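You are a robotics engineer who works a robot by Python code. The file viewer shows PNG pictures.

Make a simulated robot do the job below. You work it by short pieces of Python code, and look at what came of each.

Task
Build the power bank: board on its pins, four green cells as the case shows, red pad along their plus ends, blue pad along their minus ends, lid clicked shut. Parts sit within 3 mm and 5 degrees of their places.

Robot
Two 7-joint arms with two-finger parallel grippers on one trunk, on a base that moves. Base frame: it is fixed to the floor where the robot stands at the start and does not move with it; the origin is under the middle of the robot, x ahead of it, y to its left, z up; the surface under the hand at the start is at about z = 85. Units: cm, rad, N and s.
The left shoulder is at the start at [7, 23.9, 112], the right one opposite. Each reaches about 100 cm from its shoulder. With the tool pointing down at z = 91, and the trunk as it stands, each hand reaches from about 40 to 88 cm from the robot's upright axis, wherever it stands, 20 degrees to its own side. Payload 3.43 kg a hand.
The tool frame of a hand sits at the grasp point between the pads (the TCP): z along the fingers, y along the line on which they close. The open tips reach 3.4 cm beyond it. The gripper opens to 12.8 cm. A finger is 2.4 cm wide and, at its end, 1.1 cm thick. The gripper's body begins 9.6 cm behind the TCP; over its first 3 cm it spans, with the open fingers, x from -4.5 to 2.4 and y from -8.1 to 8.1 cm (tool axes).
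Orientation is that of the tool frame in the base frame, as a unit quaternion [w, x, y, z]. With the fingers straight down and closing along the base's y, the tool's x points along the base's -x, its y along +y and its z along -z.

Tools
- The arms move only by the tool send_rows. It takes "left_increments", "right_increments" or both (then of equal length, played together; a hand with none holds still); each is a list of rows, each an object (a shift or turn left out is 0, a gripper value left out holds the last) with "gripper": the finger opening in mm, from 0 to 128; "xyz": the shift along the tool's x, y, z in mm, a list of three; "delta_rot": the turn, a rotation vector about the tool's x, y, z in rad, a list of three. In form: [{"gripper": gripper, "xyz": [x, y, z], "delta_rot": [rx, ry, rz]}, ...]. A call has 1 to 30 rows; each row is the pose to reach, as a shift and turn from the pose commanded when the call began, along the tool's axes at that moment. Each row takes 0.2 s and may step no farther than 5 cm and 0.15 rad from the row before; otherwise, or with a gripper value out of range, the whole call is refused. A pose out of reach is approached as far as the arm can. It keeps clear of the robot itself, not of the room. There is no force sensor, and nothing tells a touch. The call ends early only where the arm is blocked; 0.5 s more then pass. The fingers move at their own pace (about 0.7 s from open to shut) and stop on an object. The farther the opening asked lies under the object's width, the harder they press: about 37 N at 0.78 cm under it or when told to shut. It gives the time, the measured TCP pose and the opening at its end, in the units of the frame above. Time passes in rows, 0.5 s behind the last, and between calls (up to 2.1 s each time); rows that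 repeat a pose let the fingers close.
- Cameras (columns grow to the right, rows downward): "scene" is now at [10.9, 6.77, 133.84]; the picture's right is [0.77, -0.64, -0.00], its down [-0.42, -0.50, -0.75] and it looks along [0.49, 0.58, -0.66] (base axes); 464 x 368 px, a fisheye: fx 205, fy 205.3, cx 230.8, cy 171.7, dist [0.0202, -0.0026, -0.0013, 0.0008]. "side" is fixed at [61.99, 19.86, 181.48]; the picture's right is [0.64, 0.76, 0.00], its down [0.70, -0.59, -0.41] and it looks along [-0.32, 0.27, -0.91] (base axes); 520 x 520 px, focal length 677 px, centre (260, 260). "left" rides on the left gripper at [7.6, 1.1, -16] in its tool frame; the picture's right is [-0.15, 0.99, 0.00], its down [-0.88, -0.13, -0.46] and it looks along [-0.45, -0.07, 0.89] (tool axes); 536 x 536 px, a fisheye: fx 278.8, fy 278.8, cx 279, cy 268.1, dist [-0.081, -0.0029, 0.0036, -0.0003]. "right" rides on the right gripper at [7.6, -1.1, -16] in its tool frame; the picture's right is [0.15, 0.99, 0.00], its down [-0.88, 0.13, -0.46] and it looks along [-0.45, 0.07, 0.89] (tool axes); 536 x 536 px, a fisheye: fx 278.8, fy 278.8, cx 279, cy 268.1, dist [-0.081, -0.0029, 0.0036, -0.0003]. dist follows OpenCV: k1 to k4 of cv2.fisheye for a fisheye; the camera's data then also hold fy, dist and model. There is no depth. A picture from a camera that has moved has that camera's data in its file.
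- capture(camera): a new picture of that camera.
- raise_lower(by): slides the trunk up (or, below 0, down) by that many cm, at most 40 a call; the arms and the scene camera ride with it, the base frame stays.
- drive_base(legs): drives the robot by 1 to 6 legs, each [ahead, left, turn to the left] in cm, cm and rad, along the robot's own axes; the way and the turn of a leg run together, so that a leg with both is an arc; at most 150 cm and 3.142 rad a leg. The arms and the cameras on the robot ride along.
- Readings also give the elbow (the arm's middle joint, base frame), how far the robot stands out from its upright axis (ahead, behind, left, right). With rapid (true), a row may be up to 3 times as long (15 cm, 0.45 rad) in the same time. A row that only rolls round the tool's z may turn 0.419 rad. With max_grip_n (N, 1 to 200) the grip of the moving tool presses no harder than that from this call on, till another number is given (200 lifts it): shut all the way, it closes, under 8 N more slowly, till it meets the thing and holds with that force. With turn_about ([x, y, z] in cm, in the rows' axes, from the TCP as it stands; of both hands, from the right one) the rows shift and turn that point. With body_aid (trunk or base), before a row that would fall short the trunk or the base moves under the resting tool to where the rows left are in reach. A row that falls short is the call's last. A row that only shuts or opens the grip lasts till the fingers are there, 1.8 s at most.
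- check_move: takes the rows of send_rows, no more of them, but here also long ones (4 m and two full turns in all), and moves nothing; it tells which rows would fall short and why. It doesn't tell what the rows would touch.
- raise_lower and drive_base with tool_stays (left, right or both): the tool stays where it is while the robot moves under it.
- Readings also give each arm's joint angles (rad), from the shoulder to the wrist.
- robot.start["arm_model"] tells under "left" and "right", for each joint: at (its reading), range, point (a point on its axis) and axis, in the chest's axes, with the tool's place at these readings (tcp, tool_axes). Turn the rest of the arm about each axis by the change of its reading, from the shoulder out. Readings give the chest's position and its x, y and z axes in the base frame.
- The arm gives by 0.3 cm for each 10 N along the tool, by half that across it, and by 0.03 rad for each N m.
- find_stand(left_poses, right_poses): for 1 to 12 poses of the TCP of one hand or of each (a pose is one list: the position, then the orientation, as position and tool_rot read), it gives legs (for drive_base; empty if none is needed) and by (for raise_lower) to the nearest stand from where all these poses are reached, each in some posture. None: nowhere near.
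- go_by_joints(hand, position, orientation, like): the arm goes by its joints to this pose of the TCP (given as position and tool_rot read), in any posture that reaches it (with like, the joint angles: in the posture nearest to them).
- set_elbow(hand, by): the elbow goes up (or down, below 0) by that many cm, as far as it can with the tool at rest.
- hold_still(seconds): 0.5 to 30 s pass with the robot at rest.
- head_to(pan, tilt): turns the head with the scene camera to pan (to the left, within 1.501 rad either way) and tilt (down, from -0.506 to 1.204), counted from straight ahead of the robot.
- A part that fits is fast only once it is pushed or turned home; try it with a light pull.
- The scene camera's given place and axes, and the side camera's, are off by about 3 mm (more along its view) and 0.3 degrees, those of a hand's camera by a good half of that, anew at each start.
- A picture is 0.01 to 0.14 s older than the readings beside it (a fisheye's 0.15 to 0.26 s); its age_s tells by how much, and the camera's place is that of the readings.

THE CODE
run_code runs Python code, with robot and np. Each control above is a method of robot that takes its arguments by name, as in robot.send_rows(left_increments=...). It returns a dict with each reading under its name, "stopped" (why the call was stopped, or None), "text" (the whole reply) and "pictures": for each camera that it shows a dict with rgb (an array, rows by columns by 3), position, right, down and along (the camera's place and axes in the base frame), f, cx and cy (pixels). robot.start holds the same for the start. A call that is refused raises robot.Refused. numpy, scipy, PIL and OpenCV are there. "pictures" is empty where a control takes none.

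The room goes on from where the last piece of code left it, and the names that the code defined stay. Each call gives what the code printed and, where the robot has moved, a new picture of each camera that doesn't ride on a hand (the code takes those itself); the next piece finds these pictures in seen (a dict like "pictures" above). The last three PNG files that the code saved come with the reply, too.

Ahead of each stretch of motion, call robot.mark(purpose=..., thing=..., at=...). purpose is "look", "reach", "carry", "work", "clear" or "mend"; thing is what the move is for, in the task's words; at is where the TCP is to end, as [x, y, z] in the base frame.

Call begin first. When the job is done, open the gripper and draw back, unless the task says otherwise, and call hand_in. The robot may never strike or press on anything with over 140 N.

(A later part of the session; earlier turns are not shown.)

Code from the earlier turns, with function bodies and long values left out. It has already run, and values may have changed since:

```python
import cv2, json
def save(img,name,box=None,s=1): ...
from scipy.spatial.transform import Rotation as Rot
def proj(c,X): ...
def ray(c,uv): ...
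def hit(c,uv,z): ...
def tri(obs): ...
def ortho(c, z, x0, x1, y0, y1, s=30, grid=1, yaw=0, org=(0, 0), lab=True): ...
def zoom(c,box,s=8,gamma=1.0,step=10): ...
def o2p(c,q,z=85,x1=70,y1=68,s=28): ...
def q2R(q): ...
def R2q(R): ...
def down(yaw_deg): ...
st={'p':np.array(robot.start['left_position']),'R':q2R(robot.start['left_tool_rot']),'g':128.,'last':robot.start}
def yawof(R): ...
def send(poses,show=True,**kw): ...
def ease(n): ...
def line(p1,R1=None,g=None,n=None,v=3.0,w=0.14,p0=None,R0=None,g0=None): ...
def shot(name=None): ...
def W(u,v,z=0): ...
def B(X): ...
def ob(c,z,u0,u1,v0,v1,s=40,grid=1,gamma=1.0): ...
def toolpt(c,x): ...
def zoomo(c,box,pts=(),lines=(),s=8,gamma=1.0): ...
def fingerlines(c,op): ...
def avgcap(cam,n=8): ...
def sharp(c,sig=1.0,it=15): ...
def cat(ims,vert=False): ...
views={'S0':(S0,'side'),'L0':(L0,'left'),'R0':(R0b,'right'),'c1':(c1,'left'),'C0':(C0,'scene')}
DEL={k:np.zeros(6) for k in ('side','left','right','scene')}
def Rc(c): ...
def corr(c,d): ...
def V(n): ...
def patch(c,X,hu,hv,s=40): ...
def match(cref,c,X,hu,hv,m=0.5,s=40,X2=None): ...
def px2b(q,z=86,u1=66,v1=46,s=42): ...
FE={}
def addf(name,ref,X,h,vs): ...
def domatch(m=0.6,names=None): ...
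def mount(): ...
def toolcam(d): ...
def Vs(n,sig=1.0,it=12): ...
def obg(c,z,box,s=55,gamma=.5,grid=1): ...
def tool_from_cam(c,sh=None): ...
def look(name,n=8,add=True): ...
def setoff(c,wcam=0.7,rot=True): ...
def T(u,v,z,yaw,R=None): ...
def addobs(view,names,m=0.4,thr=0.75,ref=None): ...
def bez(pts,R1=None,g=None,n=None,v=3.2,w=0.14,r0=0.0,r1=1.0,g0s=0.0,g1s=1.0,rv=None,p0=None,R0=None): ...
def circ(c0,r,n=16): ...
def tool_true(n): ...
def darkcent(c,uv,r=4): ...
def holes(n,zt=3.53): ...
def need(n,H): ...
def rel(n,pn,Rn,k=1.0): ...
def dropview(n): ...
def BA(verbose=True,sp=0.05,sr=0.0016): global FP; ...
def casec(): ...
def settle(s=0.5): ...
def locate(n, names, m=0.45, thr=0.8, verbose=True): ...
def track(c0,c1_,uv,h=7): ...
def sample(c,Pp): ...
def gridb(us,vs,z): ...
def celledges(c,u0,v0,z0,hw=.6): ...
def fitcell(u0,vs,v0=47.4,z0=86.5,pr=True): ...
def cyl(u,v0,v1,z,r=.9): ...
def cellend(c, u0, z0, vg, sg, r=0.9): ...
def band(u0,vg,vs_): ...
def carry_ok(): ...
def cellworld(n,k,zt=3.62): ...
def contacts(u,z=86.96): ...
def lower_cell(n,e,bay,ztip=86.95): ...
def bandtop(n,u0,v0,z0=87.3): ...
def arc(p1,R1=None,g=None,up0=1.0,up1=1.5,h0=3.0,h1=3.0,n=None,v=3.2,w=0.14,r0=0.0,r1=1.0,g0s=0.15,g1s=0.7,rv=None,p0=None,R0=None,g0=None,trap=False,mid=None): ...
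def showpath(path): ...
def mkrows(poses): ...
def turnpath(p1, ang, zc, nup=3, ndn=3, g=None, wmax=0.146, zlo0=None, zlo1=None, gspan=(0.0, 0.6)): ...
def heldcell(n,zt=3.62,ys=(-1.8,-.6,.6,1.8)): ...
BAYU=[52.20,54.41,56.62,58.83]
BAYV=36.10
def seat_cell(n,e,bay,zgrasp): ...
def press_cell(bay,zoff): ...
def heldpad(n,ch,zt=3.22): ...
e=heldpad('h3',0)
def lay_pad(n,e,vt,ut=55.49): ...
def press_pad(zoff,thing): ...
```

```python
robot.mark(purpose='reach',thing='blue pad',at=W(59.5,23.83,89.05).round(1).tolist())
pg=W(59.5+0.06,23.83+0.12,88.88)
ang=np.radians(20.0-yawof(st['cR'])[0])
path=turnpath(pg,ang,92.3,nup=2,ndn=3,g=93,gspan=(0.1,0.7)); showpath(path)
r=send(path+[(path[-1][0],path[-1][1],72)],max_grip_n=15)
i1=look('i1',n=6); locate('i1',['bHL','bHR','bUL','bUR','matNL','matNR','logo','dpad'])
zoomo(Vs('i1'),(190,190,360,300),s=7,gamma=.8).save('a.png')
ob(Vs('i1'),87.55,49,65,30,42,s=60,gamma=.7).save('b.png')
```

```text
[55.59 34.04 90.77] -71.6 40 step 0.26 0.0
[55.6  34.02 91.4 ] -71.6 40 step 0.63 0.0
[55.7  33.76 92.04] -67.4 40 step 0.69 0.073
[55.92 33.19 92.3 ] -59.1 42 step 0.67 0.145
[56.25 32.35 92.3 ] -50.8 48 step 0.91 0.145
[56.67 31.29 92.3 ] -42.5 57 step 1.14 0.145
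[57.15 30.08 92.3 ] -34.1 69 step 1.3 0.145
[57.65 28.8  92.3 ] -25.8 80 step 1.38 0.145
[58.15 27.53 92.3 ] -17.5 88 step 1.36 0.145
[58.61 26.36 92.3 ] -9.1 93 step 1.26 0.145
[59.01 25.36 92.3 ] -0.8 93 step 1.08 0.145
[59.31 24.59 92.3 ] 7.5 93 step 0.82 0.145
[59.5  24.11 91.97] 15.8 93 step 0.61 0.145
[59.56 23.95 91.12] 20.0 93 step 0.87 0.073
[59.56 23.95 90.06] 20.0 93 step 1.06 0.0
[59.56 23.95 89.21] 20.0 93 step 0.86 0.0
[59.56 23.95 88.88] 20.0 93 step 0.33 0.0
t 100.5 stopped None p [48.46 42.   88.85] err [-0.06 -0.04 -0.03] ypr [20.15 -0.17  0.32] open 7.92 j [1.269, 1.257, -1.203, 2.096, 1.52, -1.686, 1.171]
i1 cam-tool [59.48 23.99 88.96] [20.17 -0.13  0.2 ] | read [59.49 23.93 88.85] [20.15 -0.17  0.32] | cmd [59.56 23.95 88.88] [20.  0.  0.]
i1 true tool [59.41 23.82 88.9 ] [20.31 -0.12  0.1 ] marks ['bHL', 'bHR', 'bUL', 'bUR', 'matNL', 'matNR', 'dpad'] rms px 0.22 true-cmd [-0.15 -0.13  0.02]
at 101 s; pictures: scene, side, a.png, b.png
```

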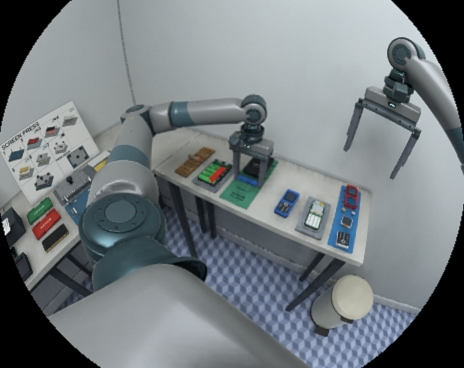

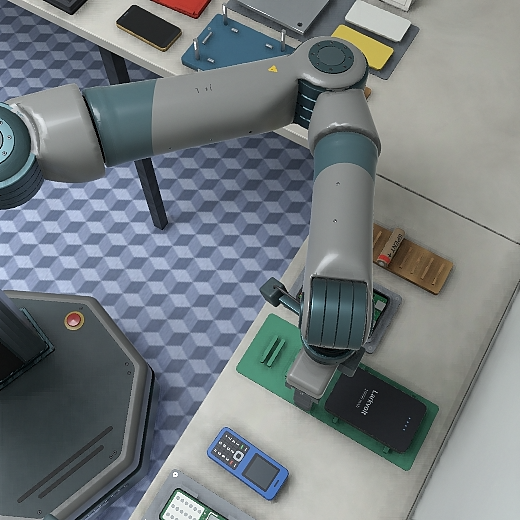

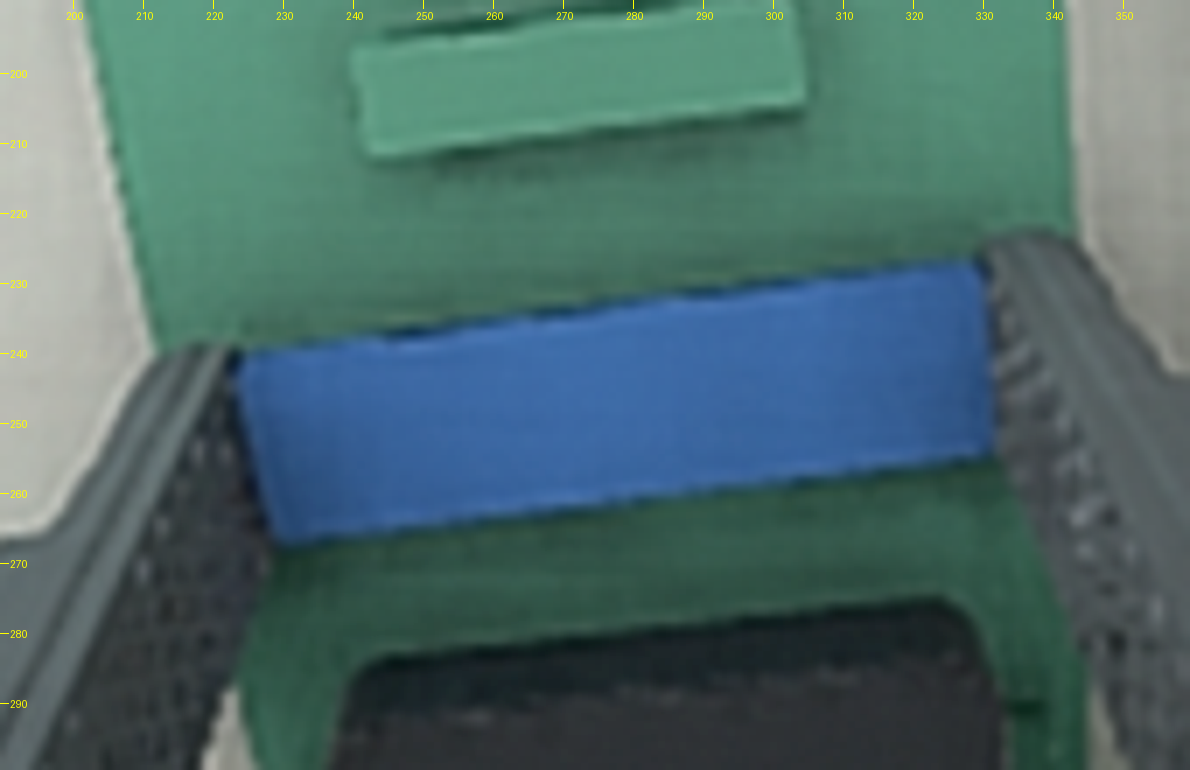

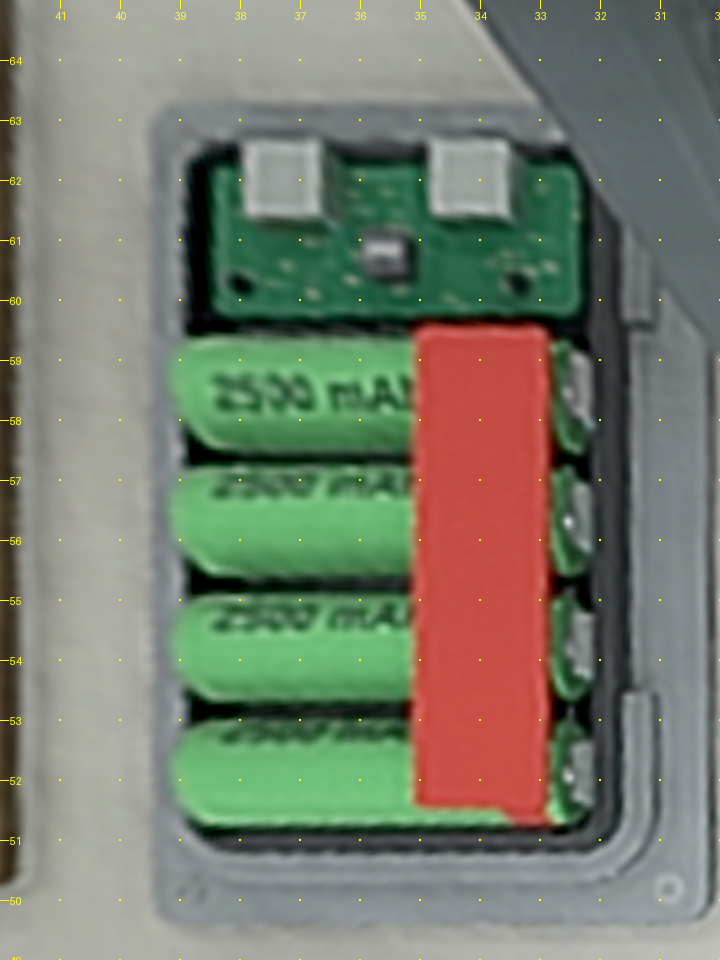

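```python
robot.mark(purpose='carry',thing='blue pad',at=W(55.5,BAYV+2.1,90.65).round(1).tolist())
ph=W(55.5+0.08,BAYV+2.1+0.1,91.2)
path=turnpath(ph,np.radians(-71.5-20.0),92.3,nup=3,ndn=1)
send(path); settle()
i2=look('i2',n=6); locate('i2',['bHL','bHR','bUL','bUR','matNL','logo'])
e=heldpad('i2',2,3.1)
ob(Vs('i2'),87.55,49,65,30,42,s=60,gamma=.7).save('b.png')
```

```text
t 104.2 stopped None p [40.22 54.28 91.4 ] err [ 0.14 -0.03  0.2 ] ypr [-71.61   0.     0.  ] open 7.92 j [1.196, 1.614, -1.136, 2.1, 1.609, -1.613, -0.759]
i2 cam-tool [55.77 38.16 91.38] [-7.145e+01  1.200e-01 -1.000e-02] | read [55.68 38.23 91.4 ] [-71.52   0.     0.  ] | cmd [55.58 38.3  91.2 ] [-71.5   0.    0. ]
i2 true tool [55.6  38.23 91.31] [-7.144e+01  9.000e-02 -2.000e-02] marks ['bUL', 'matNL'] rms px 0.24 true-cmd [ 0.02 -0.07  0.11]
pad x -0.04 slope -0.42 widths [2.3  2.3  2.32 2.32 2.3 ] y ends -4.02 4.02
pad ends [51.58 38.25 88.21] [59.62 38.13 88.21]
at 105 s; pictures: scene, side, b.png
```

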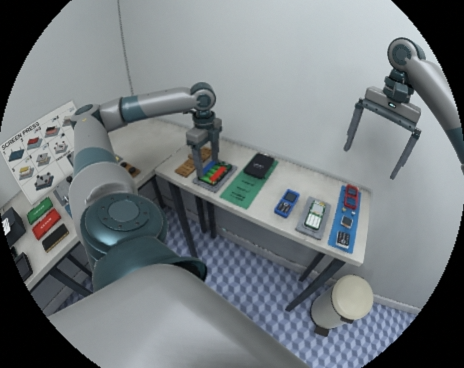

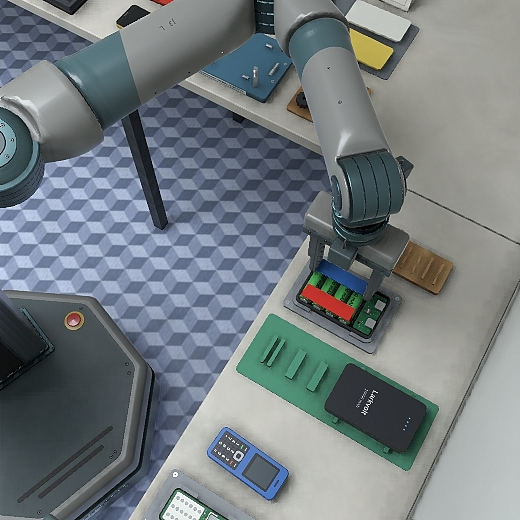

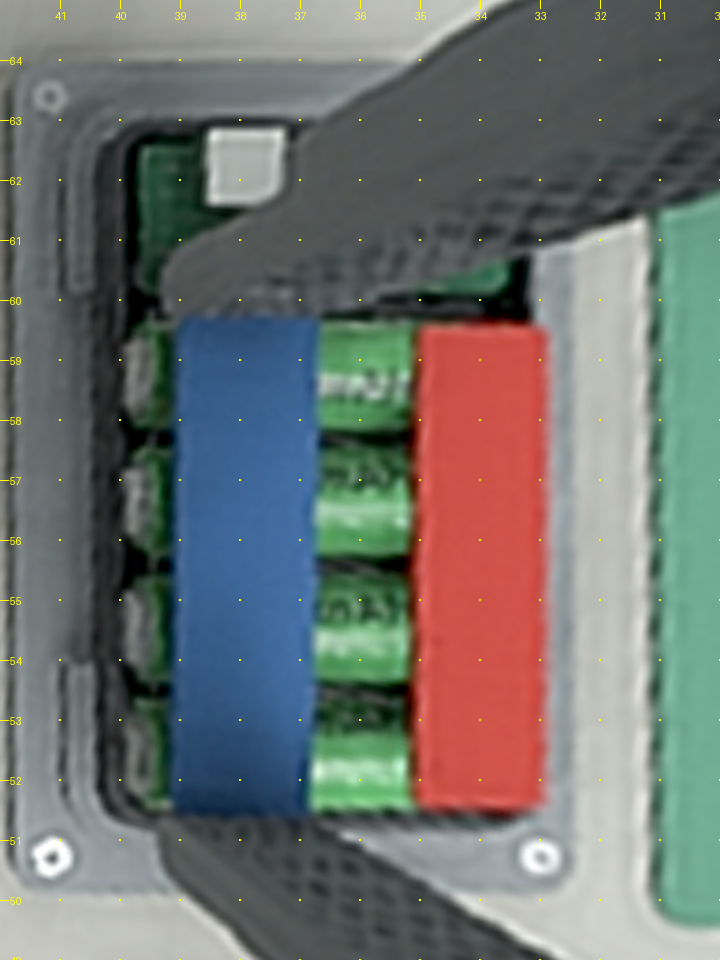

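```python
lay_pad('i2',e,38.2,55.52)
i3=look('i3',n=6); locate('i3',['bHL','bHR','bUL','bUR','matNL','logo'])
ob(Vs('i3'),87.55,49,65,30,42,s=60,gamma=.7).save('b.png')
```

```text
shift [-0.08  0.01  0.  ] -0.86 turn 0.86 expect stop 90.65
t 106.3 stopped None p [40.15 54.26 90.38] err [ 0.14 -0.03  0.04] ypr [-7.104e+01  3.000e-02 -1.600e-01] open 9.0 j [1.18, 1.614, -1.148, 2.098, 1.599, -1.588, -0.752]
i3 cam-tool [55.74 38.17 90.46] [-7.103e+01  7.000e-02 -1.100e-01] | read [55.63 38.23 90.38] [-7.104e+01  3.000e-02 -1.600e-01] | cmd [55.5  38.31 90.34] [-70.9   0.    0. ]
i3 true tool [55.57 38.16 90.47] [-7.104e+01  2.000e-02 -1.600e-01] marks ['bUL', 'matNL'] rms px 0.11 true-cmd [ 0.07 -0.15  0.13]
at 106 s; pictures: scene, side, b.png
```

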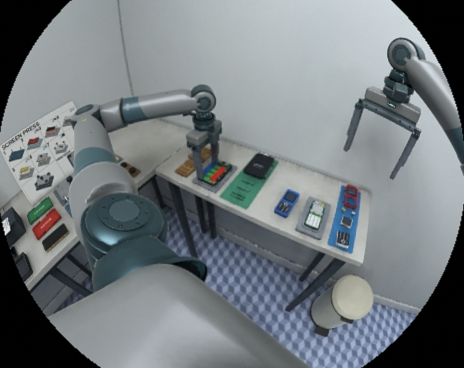

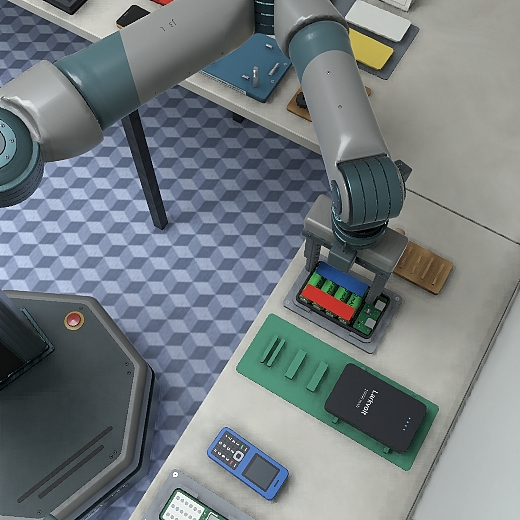

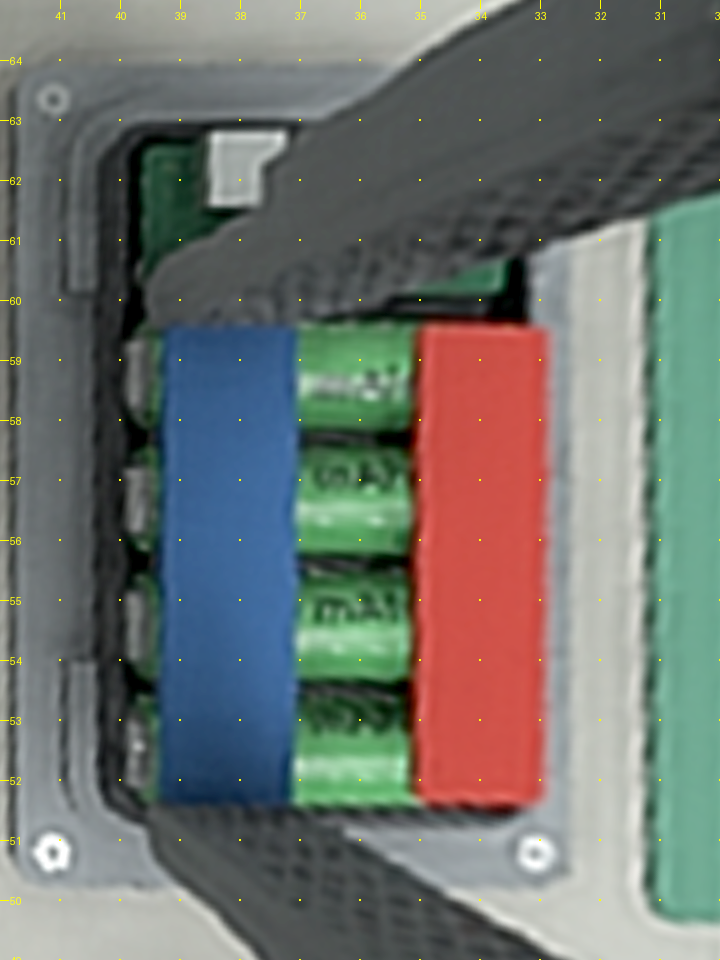

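```python
press_pad(0.1,'blue pad')
i4=look('i4',n=6); locate('i4',['bHL','bHR','bUL','bUR','matNL','logo'])
ob(Vs('i4'),87.55,49,65,30,42,s=60,gamma=.7).save('b.png')
# the case's rim and the lid, for the next step
box=(49.5,64.8,31,41.2)
ims=[ob(Vs(n,1,20),86.3,*box,s=62,gamma=.5,grid=1) for n in ('e2','h3')]
cat(ims).save('a.png')
box=(61.5,76,19,29)
ims=[ob(Vs(n,1,20) if n[0]!='S' else V(n),87.2,*box,s=62,gamma=.5,grid=1) for n in ('e2','S4')]
cat(ims).save('c.png')
```

```text
t 108.4 stopped None p [39.95 54.21 91.22] err [-0.06 -0.08  0.71] ypr [-70.78   0.2    0.28] open 3.97 j [1.182, 1.618, -1.133, 2.105, 1.604, -1.602, -0.747]
pressed to [55.42 38.25 91.22]
i4 cam-tool [55.58 38.23 91.27] [-71.02   0.29   0.28] | read [55.42 38.25 91.22] [-70.78   0.2    0.28] | cmd [55.5  38.31 90.51] [-70.9   0.    0. ]
i4 true tool [55.44 38.28 91.21] [-70.95   0.27   0.27] marks ['bHL', 'bUL', 'bUR'] rms px 0.19 true-cmd [-0.06 -0.03  0.7 ]
at 108 s; pictures: scene, side, b.png, a.png, c.png
```

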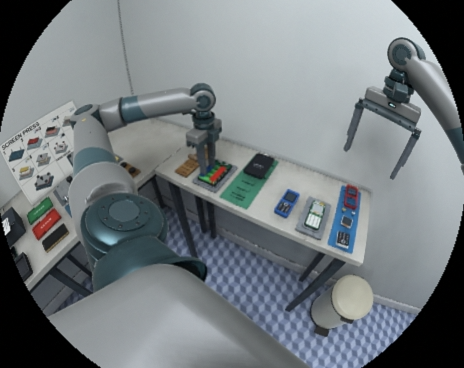

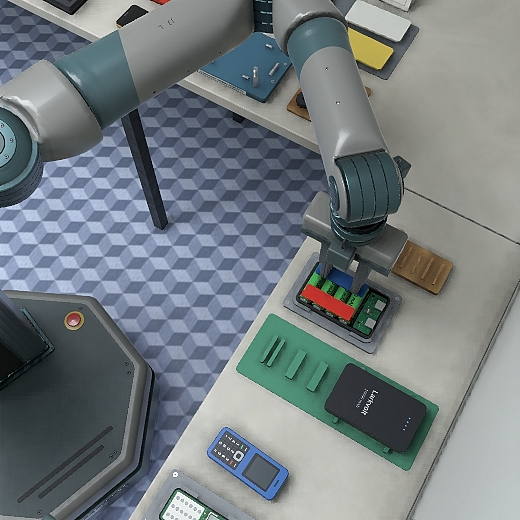

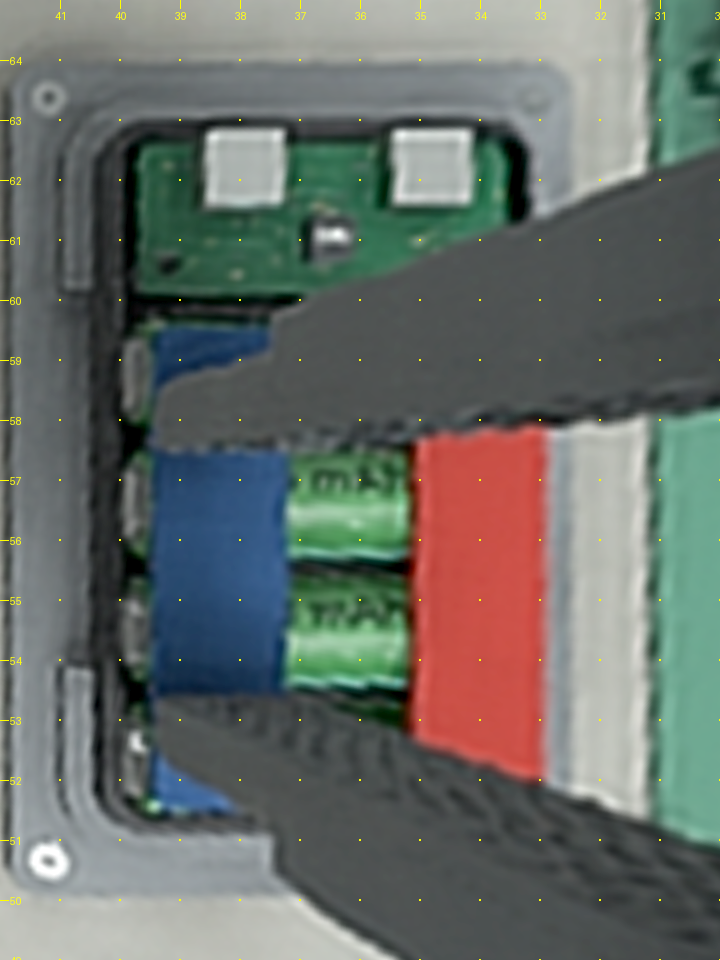

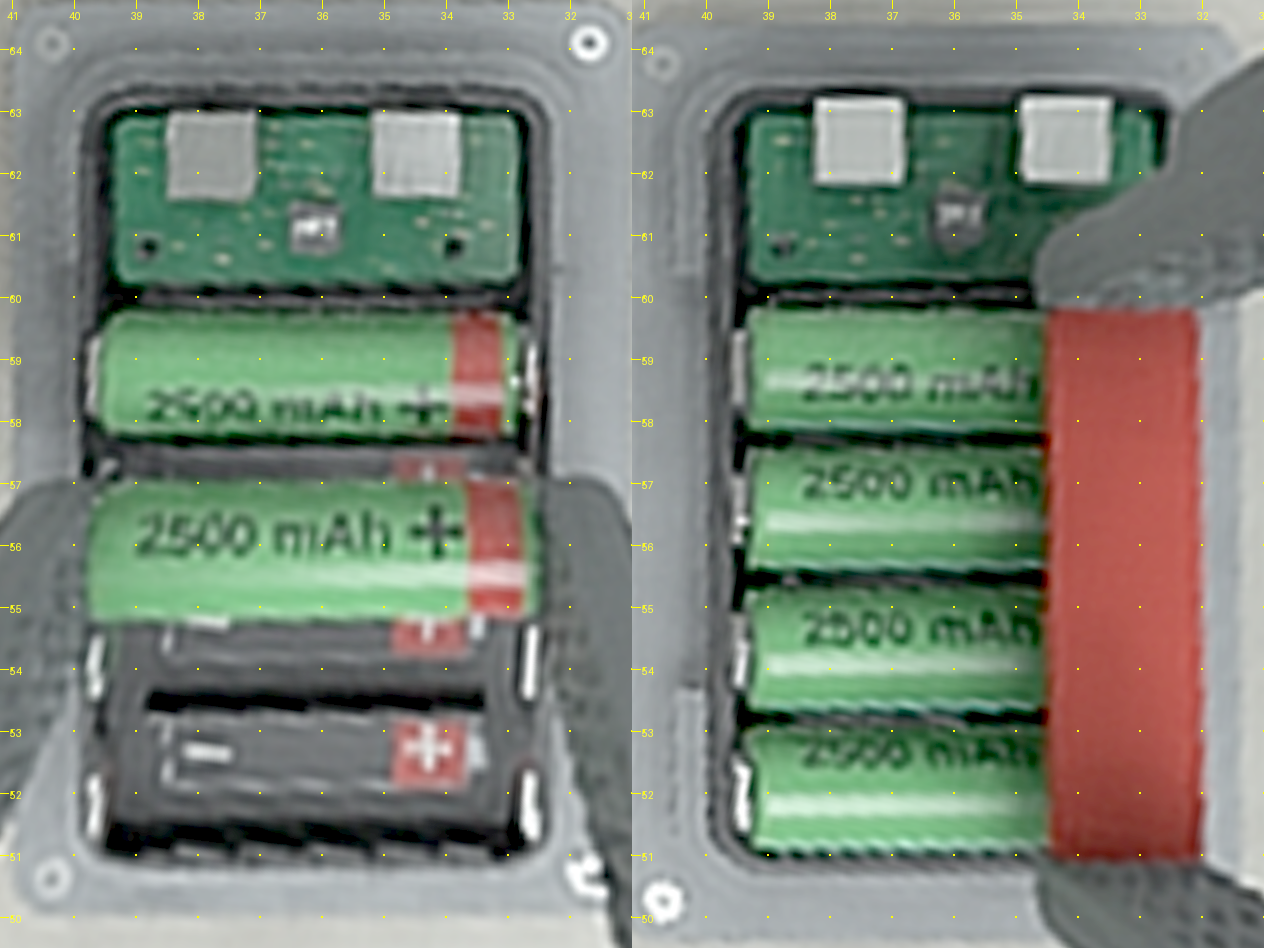

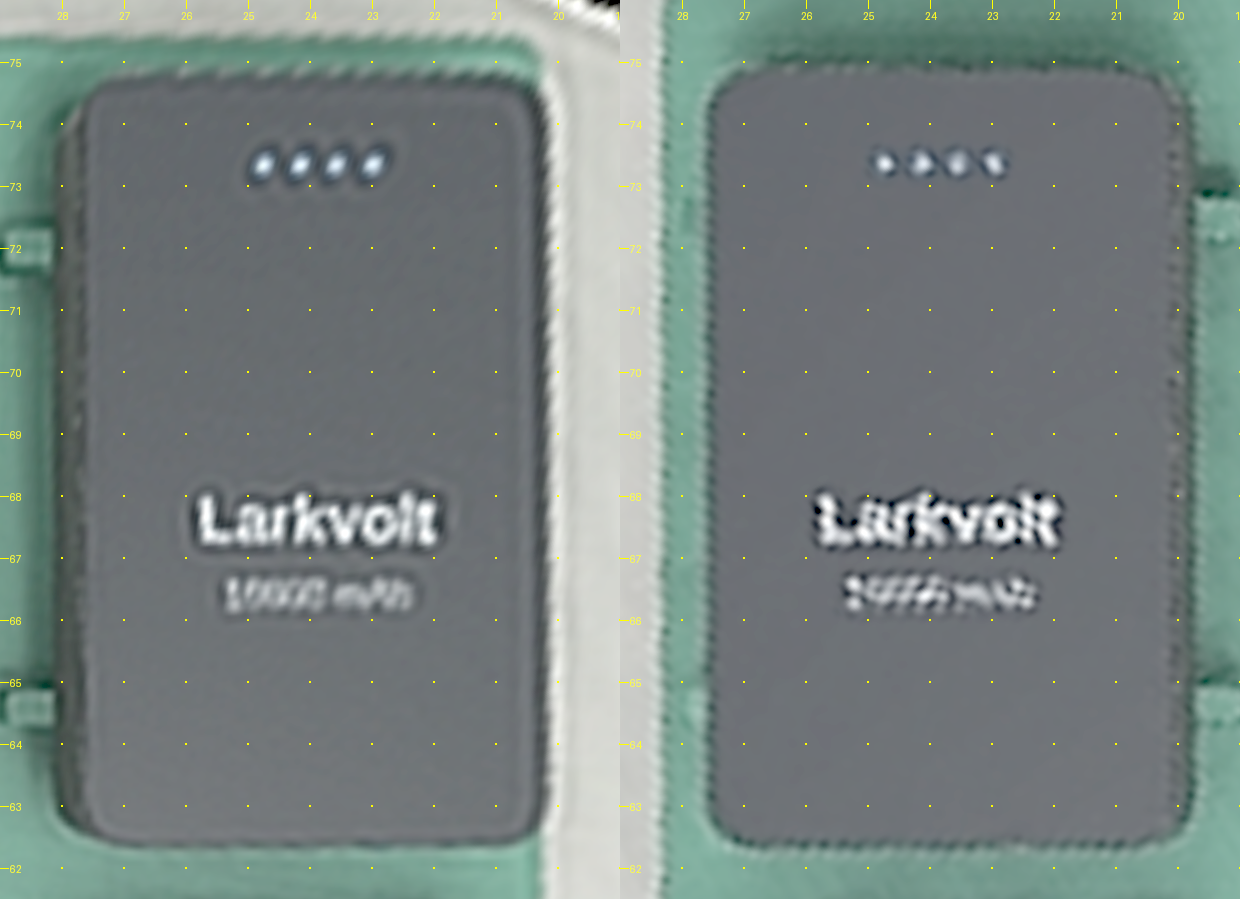

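```python
robot.mark(purpose='reach',thing='lid',at=W(68.6,23.87,89.7).round(1).tolist())
pg=W(68.6+0.1,23.87+0.1,89.65)
ang=np.radians(18.9-yawof(st['cR'])[0])
path=turnpath(pg,ang,92.6,nup=2,ndn=3,g=90,gspan=(0.1,0.7)); showpath(path)
print(robot.check_move(left_increments=mkrows(path))['text'])
r=send(path); settle()
j1=look('j1',n=6); locate('j1',['bHL','bHR','bUL','bUR','matNL','matNR','logo','dpad'])
save(j1['rgb'],'a.png',s=2)
cat([ob(Vs('j1'),87.55,49,65,30,42,s=55,gamma=.7),ob(Vs('j1'),87.2,60,76,18,30,s=55,gamma=.5)]).save('b.png')
```

```text
[55.5  38.31 90.82] -70.9 40 step 0.31 0.0
[55.52 38.29 91.56] -70.9 40 step 0.74 0.0
[55.86 37.92 92.29] -66.8 40 step 0.89 0.071
[56.61 37.11 92.6 ] -58.7 42 step 1.14 0.142
[57.71 35.91 92.6 ] -50.5 47 step 1.63 0.142
[59.1 34.4 92.6] -42.3 56 step 2.05 0.142
[60.68 32.69 92.6 ] -34.2 67 step 2.34 0.142
[62.35 30.87 92.6 ] -26.0 78 step 2.47 0.142
[64.01 29.06 92.6 ] -17.8 85 step 2.45 0.142
[65.55 27.4  92.6 ] -9.7 90 step 2.26 0.142
[66.86 25.97 92.6 ] -1.5 90 step 1.93 0.142
[67.86 24.89 92.6 ] 6.7 90 step 1.48 0.142
[68.49 24.2  92.32] 14.8 90 step 0.97 0.142
[68.7  23.97 91.58] 18.9 90 step 0.8 0.071
[68.7  23.97 90.67] 18.9 90 step 0.91 0.0
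[68.7  23.97 89.93] 18.9 90 step 0.74 0.0
[68.7  23.97 89.65] 18.9 90 step 0.28 0.0
every row is in reach
t 112.2 stopped None p [57.   44.83 89.79] err [-0.15 -0.2   0.14] ypr [18.53  0.    0.  ] open 8.98 j [1.264, 1.124, -1.136, 1.782, 1.468, -1.747, 0.946]
j1 cam-tool [68.49 24.01 89.77] [ 1.871e+01  6.000e-02 -1.000e-02] | read [68.48 23.84 89.79] [18.53  0.    0.  ] | cmd [68.7  23.97 89.65] [18.9  0.   0. ]
j1 true tool [68.53 23.89 89.8 ] [ 1.874e+01 -5.000e-02 -1.000e-02] marks ['bHL', 'bHR', 'bUL', 'bUR', 'matNL', 'matNR', 'logo', 'dpad'] rms px 0.33 true-cmd [-0.17 -0.08  0.15]
at 113 s; pictures: scene, side, a.png, b.png
```

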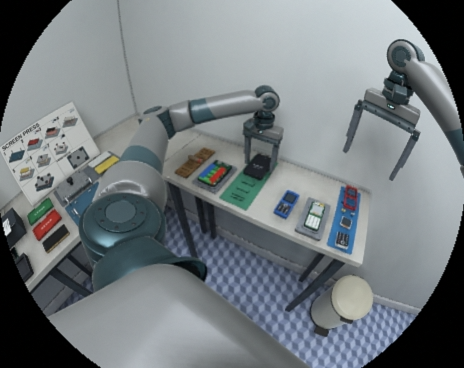

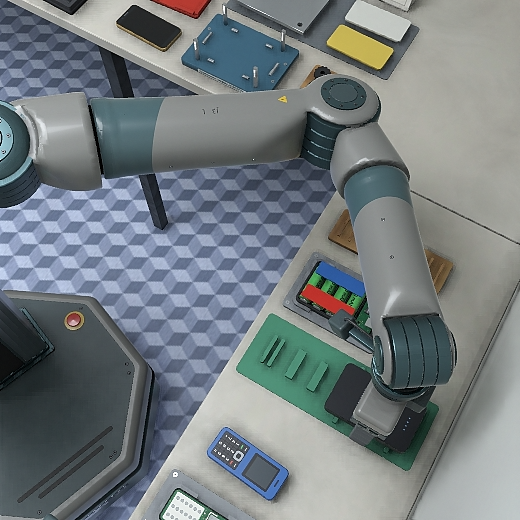

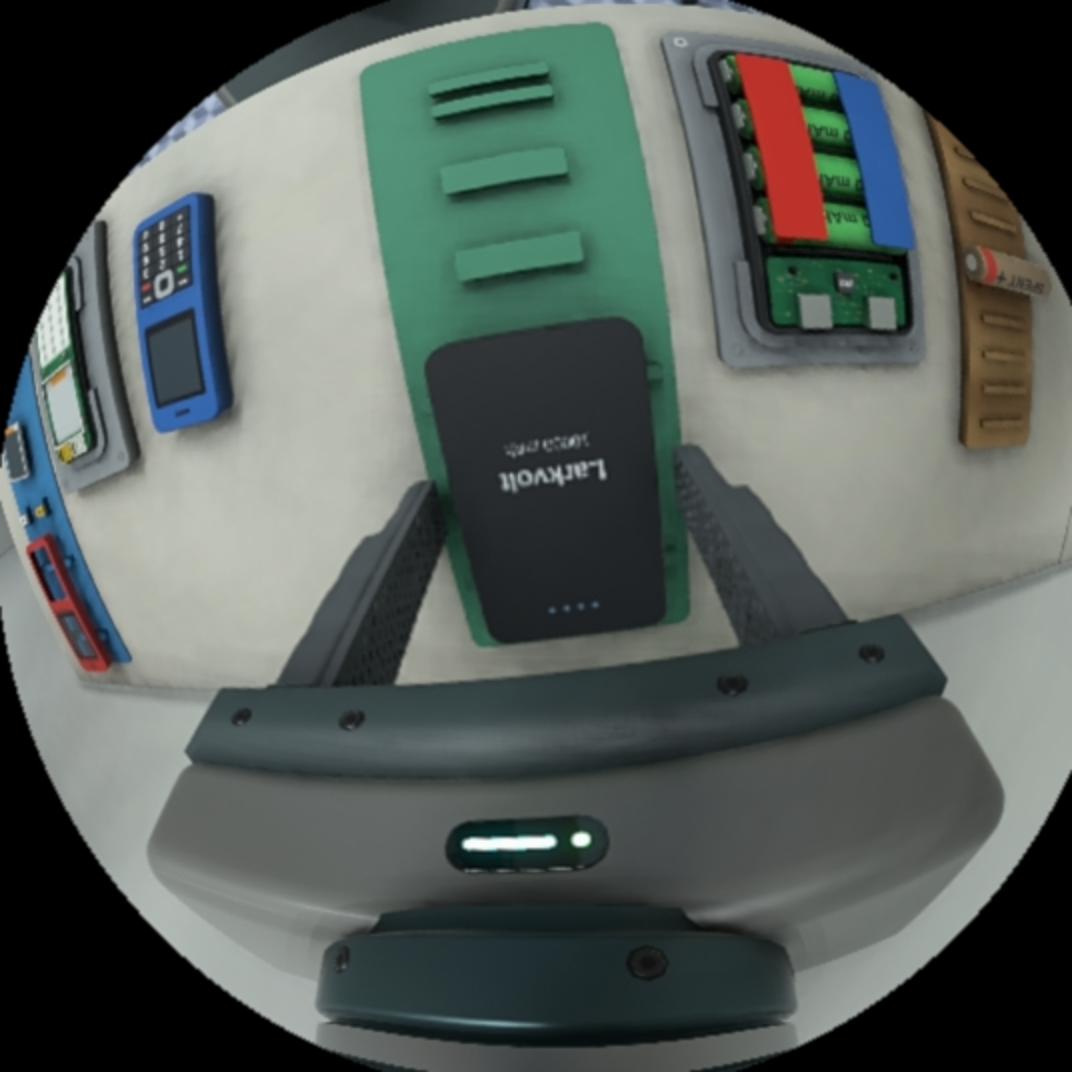

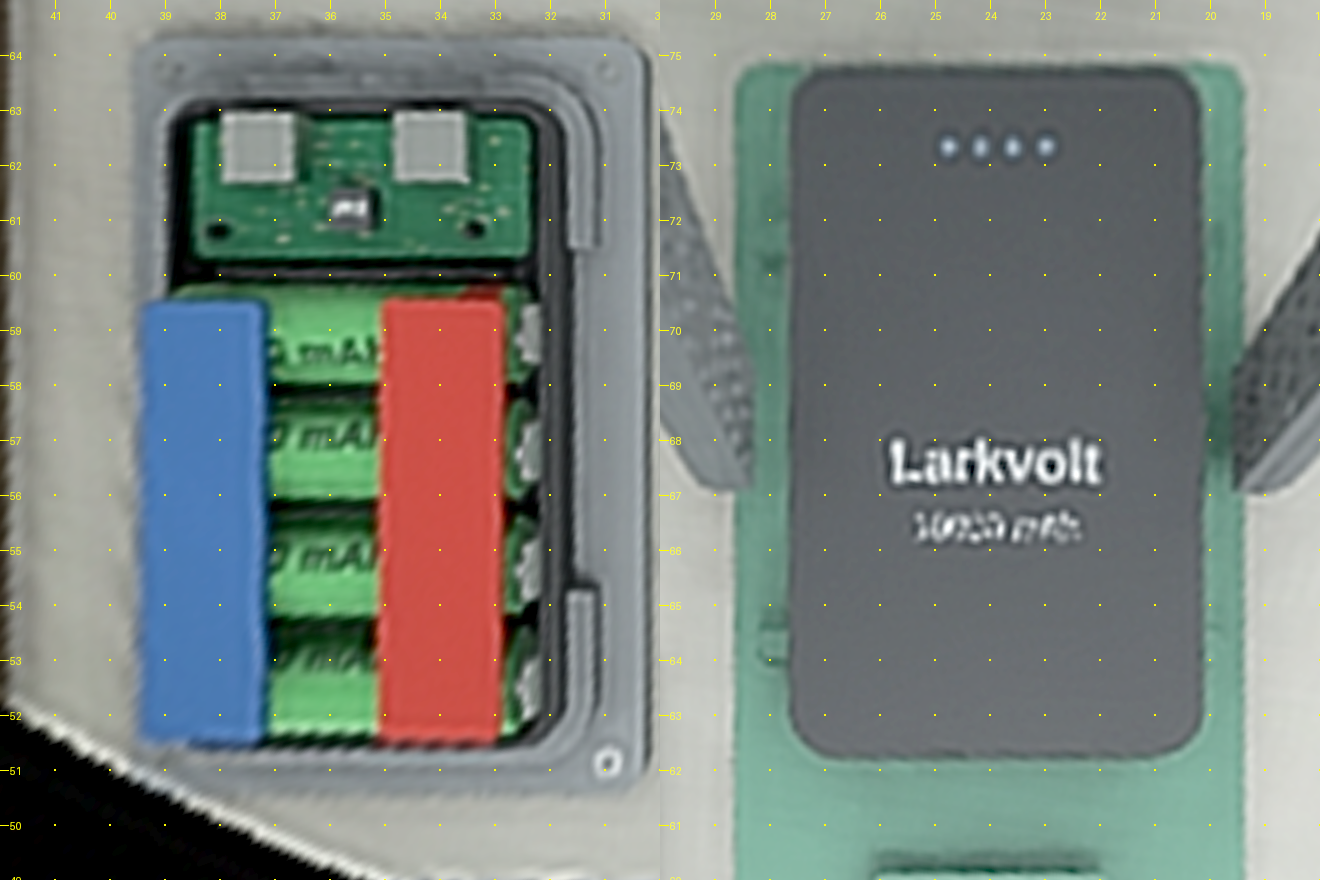

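```python
r=send([(st['cp'],st['cR'],65)],max_grip_n=35)
j2=look('j2',n=6); locate('j2',['bHL','bHR','bUL','bUR','matNL','matNR','dpad'])
assert 7.0<r['left_opening']<7.7
robot.mark(purpose='carry',thing='lid',at=W(57.12,36.11,90.45).round(1).tolist())
ph=W(57.12+0.05,36.11+0.06,92.05)
path=arc(ph,down(19),up0=2.3,up1=.3,h0=1.5,h1=1.4,n=11); showpath(path)
send(path); settle()
j3=look('j3',n=8)
save(j3['rgb'],'a.png',s=2)
```

```text
t 113.3 stopped None p [57.01 44.86 89.78] err [-0.14 -0.17  0.13] ypr [18.53  0.    0.  ] open 7.54 j [1.264, 1.124, -1.136, 1.78, 1.468, -1.747, 0.944]
j2 cam-tool [68.52 24.02 89.77] [18.71  0.1  -0.05] | read [68.51 23.86 89.78] [18.53  0.    0.  ] | cmd [68.7  23.97 89.65] [18.9  0.   0. ]
j2 true tool [68.55 23.92 89.78] [ 1.876e+01 -1.000e-02 -6.000e-02] marks ['bHL', 'bHR', 'bUL', 'bUR', 'matNL', 'matNR', 'dpad'] rms px 0.32 true-cmd [-0.15 -0.05  0.13]
[68.7  23.97 90.05] 18.9 None step 0.4 0.0
[68.7  23.97 91.23] 18.9 None step 1.17 0.0
[68.07 24.63 92.51] 18.9 None step 1.58 0.0
[66.47 26.33 92.92] 18.9 None step 2.37 0.0
[64.61 28.3  93.14] 18.9 None step 2.71 0.0
[62.67 30.35 93.24] 19.0 None step 2.82 0.0
[60.81 32.32 93.23] 19.0 None step 2.71 0.0
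[59.18 34.04 93.12] 19.0 None step 2.38 0.0
[57.92 35.38 92.88] 19.0 None step 1.85 0.0
[57.19 36.15 92.45] 19.0 None step 1.15 0.0
[57.17 36.17 92.05] 19.0 None step 0.4 0.0
t 116.0 stopped None p [42.28 52.71 92.17] err [ 0.   -0.1   0.12] ypr [18.53  0.    0.  ] open 7.54 j [1.175, 1.545, -1.082, 2.079, 1.604, -1.655, 0.86]
j3 cam-tool [57.08 36.07 92.27] [18.75  0.09 -0.05] | read [57.12 36.1  92.17] [18.53  0.    0.  ] | cmd [57.17 36.17 92.05] [19.  0.  0.]
at 116 s; pictures: scene, side, a.png
```

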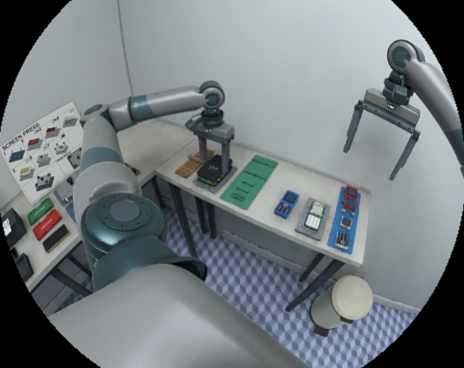

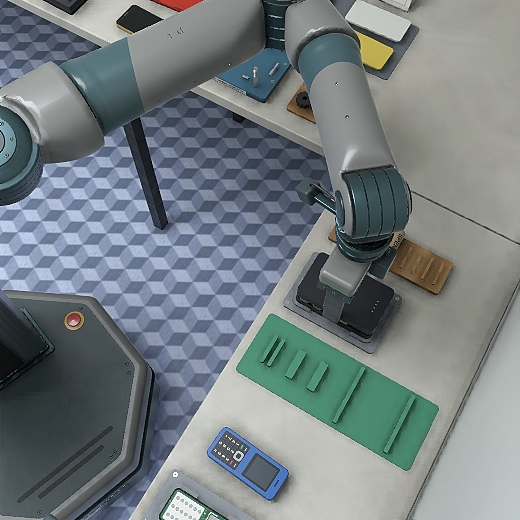

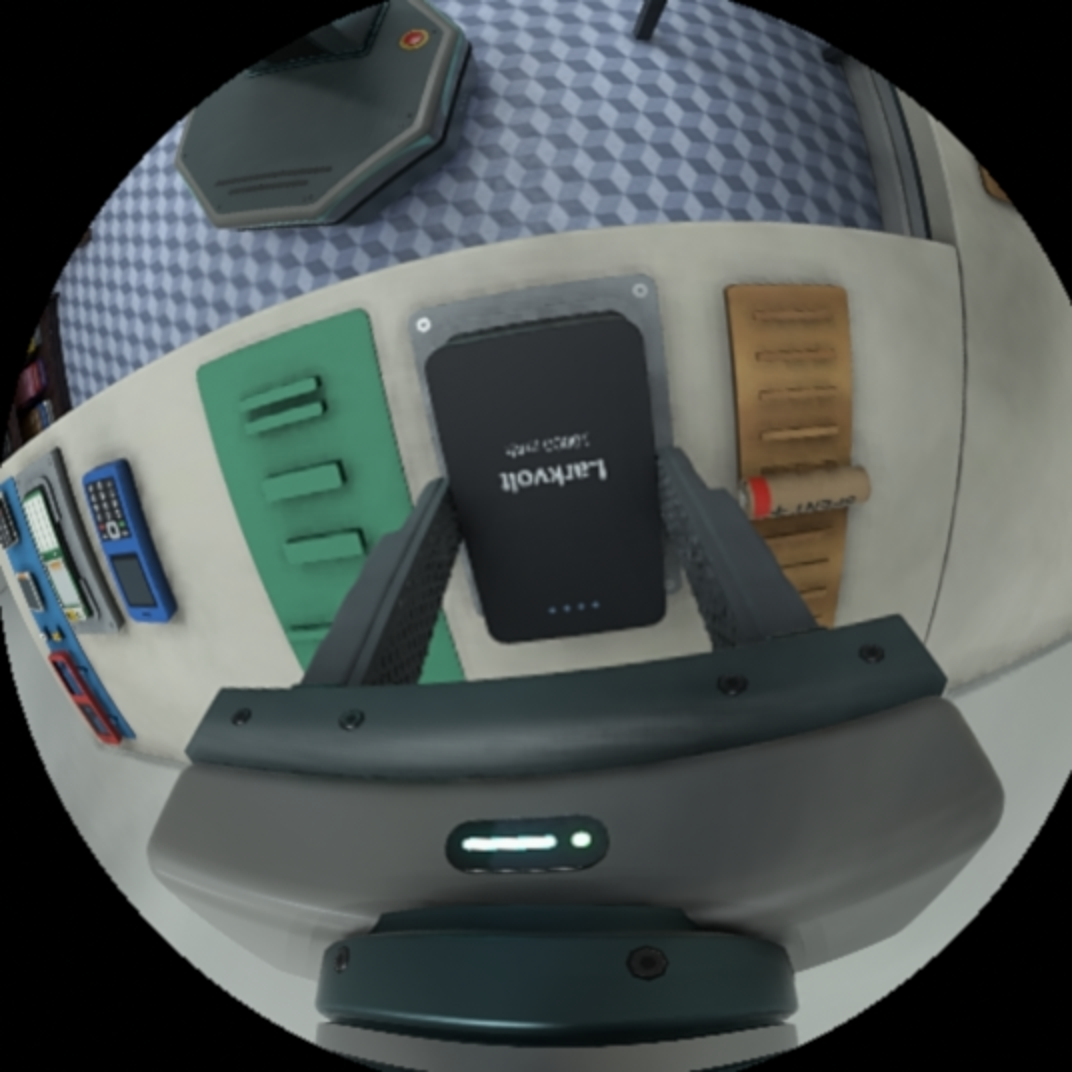

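```python
def newf(nm,ref,X,h,vs,thr=.7):
    addf(nm,ref,X,h,[]); FE[nm]['obs']={ref:FE[nm]['uv']}
    for it in range(2):
        for v in vs:
            f=FE[nm]; Xh=hit(V(ref),f['uv'],f['X'][2]); uv,q=match(V(ref),V(v),Xh,*h,m=.4)
            if q>thr: f['obs'][v]=uv
        X,r=tri([(V(v),uv) for v,uv in FE[nm]['obs'].items()]); FE[nm]['X']=X
    print(nm,B(X).round(2),list(FE[nm]['obs']),np.abs(r).max().round(2))
newf('scrR','f2',hit(V('f2'),(216.5,191),85.3),(.45,.45),['d3','g2','c7','e1','j1','h3'])
newf('rackNR','f2',W(50.1,44.5,85.55),(.8,.8),['d3','g2','c7','e1','g1'])
newf('rackNL','f2',W(50.1,50.2,85.55),(.8,.8),['d3','g2','c7','e1','g1'])
newf('fixNL','f2',W(49.6,41.0,85.3),(.5,.5),['d3','g2','c7','e1'])
newf('fixNR','f2',W(49.6,31.1,85.3),(.5,.5),['d3','g2','c7','h1'])
newf('spent','d3',W(59.6,44.8,87.2),(.6,.7),['f2','c7','e1','d1','j1'])
newf('rail','d3',W(51.7,23.9,85.6),(1.3,2.6),['f2','g2','c7','h1','i1','j1'])
LIDF=['scrR','rackNR','rackNL','fixNL','fixNR','spent','rail','matNL','matNR','dpad']
locate('j3',LIDF)
for n in LIDF:
    if 'j3' in FE[n]['obs']: print(n,(proj(V('j3'),FE[n]['X'])-FE[n]['obs']['j3']).round(2))
def rrect(uc,vc,z,hu=6.23,hv=3.76,r=.9,yaw=0):
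    pts=[]
    for su,sv,a0 in ((1,1,0),(-1,1,90),(-1,-1,180),(1,-1,270)):
        for a in np.radians(a0+np.linspace(0,90,6)): pts.append((su*(hu-r)+r*np.cos(a),sv*(hv-r)+r*np.sin(a)))
    pts.append(pts[0]); c,s=np.cos(np.radians(yaw)),np.sin(np.radians(yaw))
    return [W(uc+c*a-s*b,vc+s*a+c*b,z) for a,b in pts]
p,R=tool_true('j3'); zl=p[2]-(89.78-87.2)
cat([ob(Vs('j3',1,20),zl,49,65,31,41.2,s=62,gamma=.45,grid=1),ob(Vs('j3',1,20),86.3,48,54,31,41.2,s=62,gamma=.45,grid=1)]).save('a.png'); print(zl)
cat([ob(Vs(n,1,20),86.3,48.5,53,31,41.2,s=100,gamma=.45,grid=.5) for n in ('d3','f2','j3')],True).save('b.png')
```

```text
scrR [50.06 31.6  85.45] ['f2', 'd3', 'g2', 'c7', 'e1', 'j1'] 0.37
rackNR [50.17 44.71 85.06] ['f2', 'd3', 'g2', 'c7', 'e1', 'g1'] 0.88
rackNL [50.14 50.47 85.22] ['f2', 'd3', 'g2', 'c7', 'e1', 'g1'] 0.75
fixNL [49.67 41.15 84.64] ['f2', 'g2', 'e1'] 0.43
fixNR [49.72 30.87 85.06] ['f2', 'd3', 'g2', 'c7', 'h1'] 2.53
spent [59.51 44.75 87.26] ['d3', 'f2', 'c7', 'j1'] 0.95
rail [51.7  23.85 85.57] ['d3', 'f2', 'g2', 'c7', 'h1', 'i1', 'j1'] 1.14
j3 true tool [57.08 36.12 92.17] [18.72  0.05 -0.02] marks ['scrR', 'rackNR', 'rackNL', 'fixNL', 'spent', 'rail', 'matNL', 'matNR', 'dpad'] rms px 0.29 true-cmd [-0.09 -0.05  0.12]
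scrR [ 0.12 -0.02]
rackNR [ 0.22 -0.26]
rackNL [0.16 0.05]
fixNL [-0.7   0.83]
spent [-0.02 -0.33]
rail [-0.23 -0.09]
matNL [0.1  0.02]
matNR [0.2  0.02]
dpad [-0.01  0.08]
89.5867515482224
at 116 s; pictures: a.png, b.png
```

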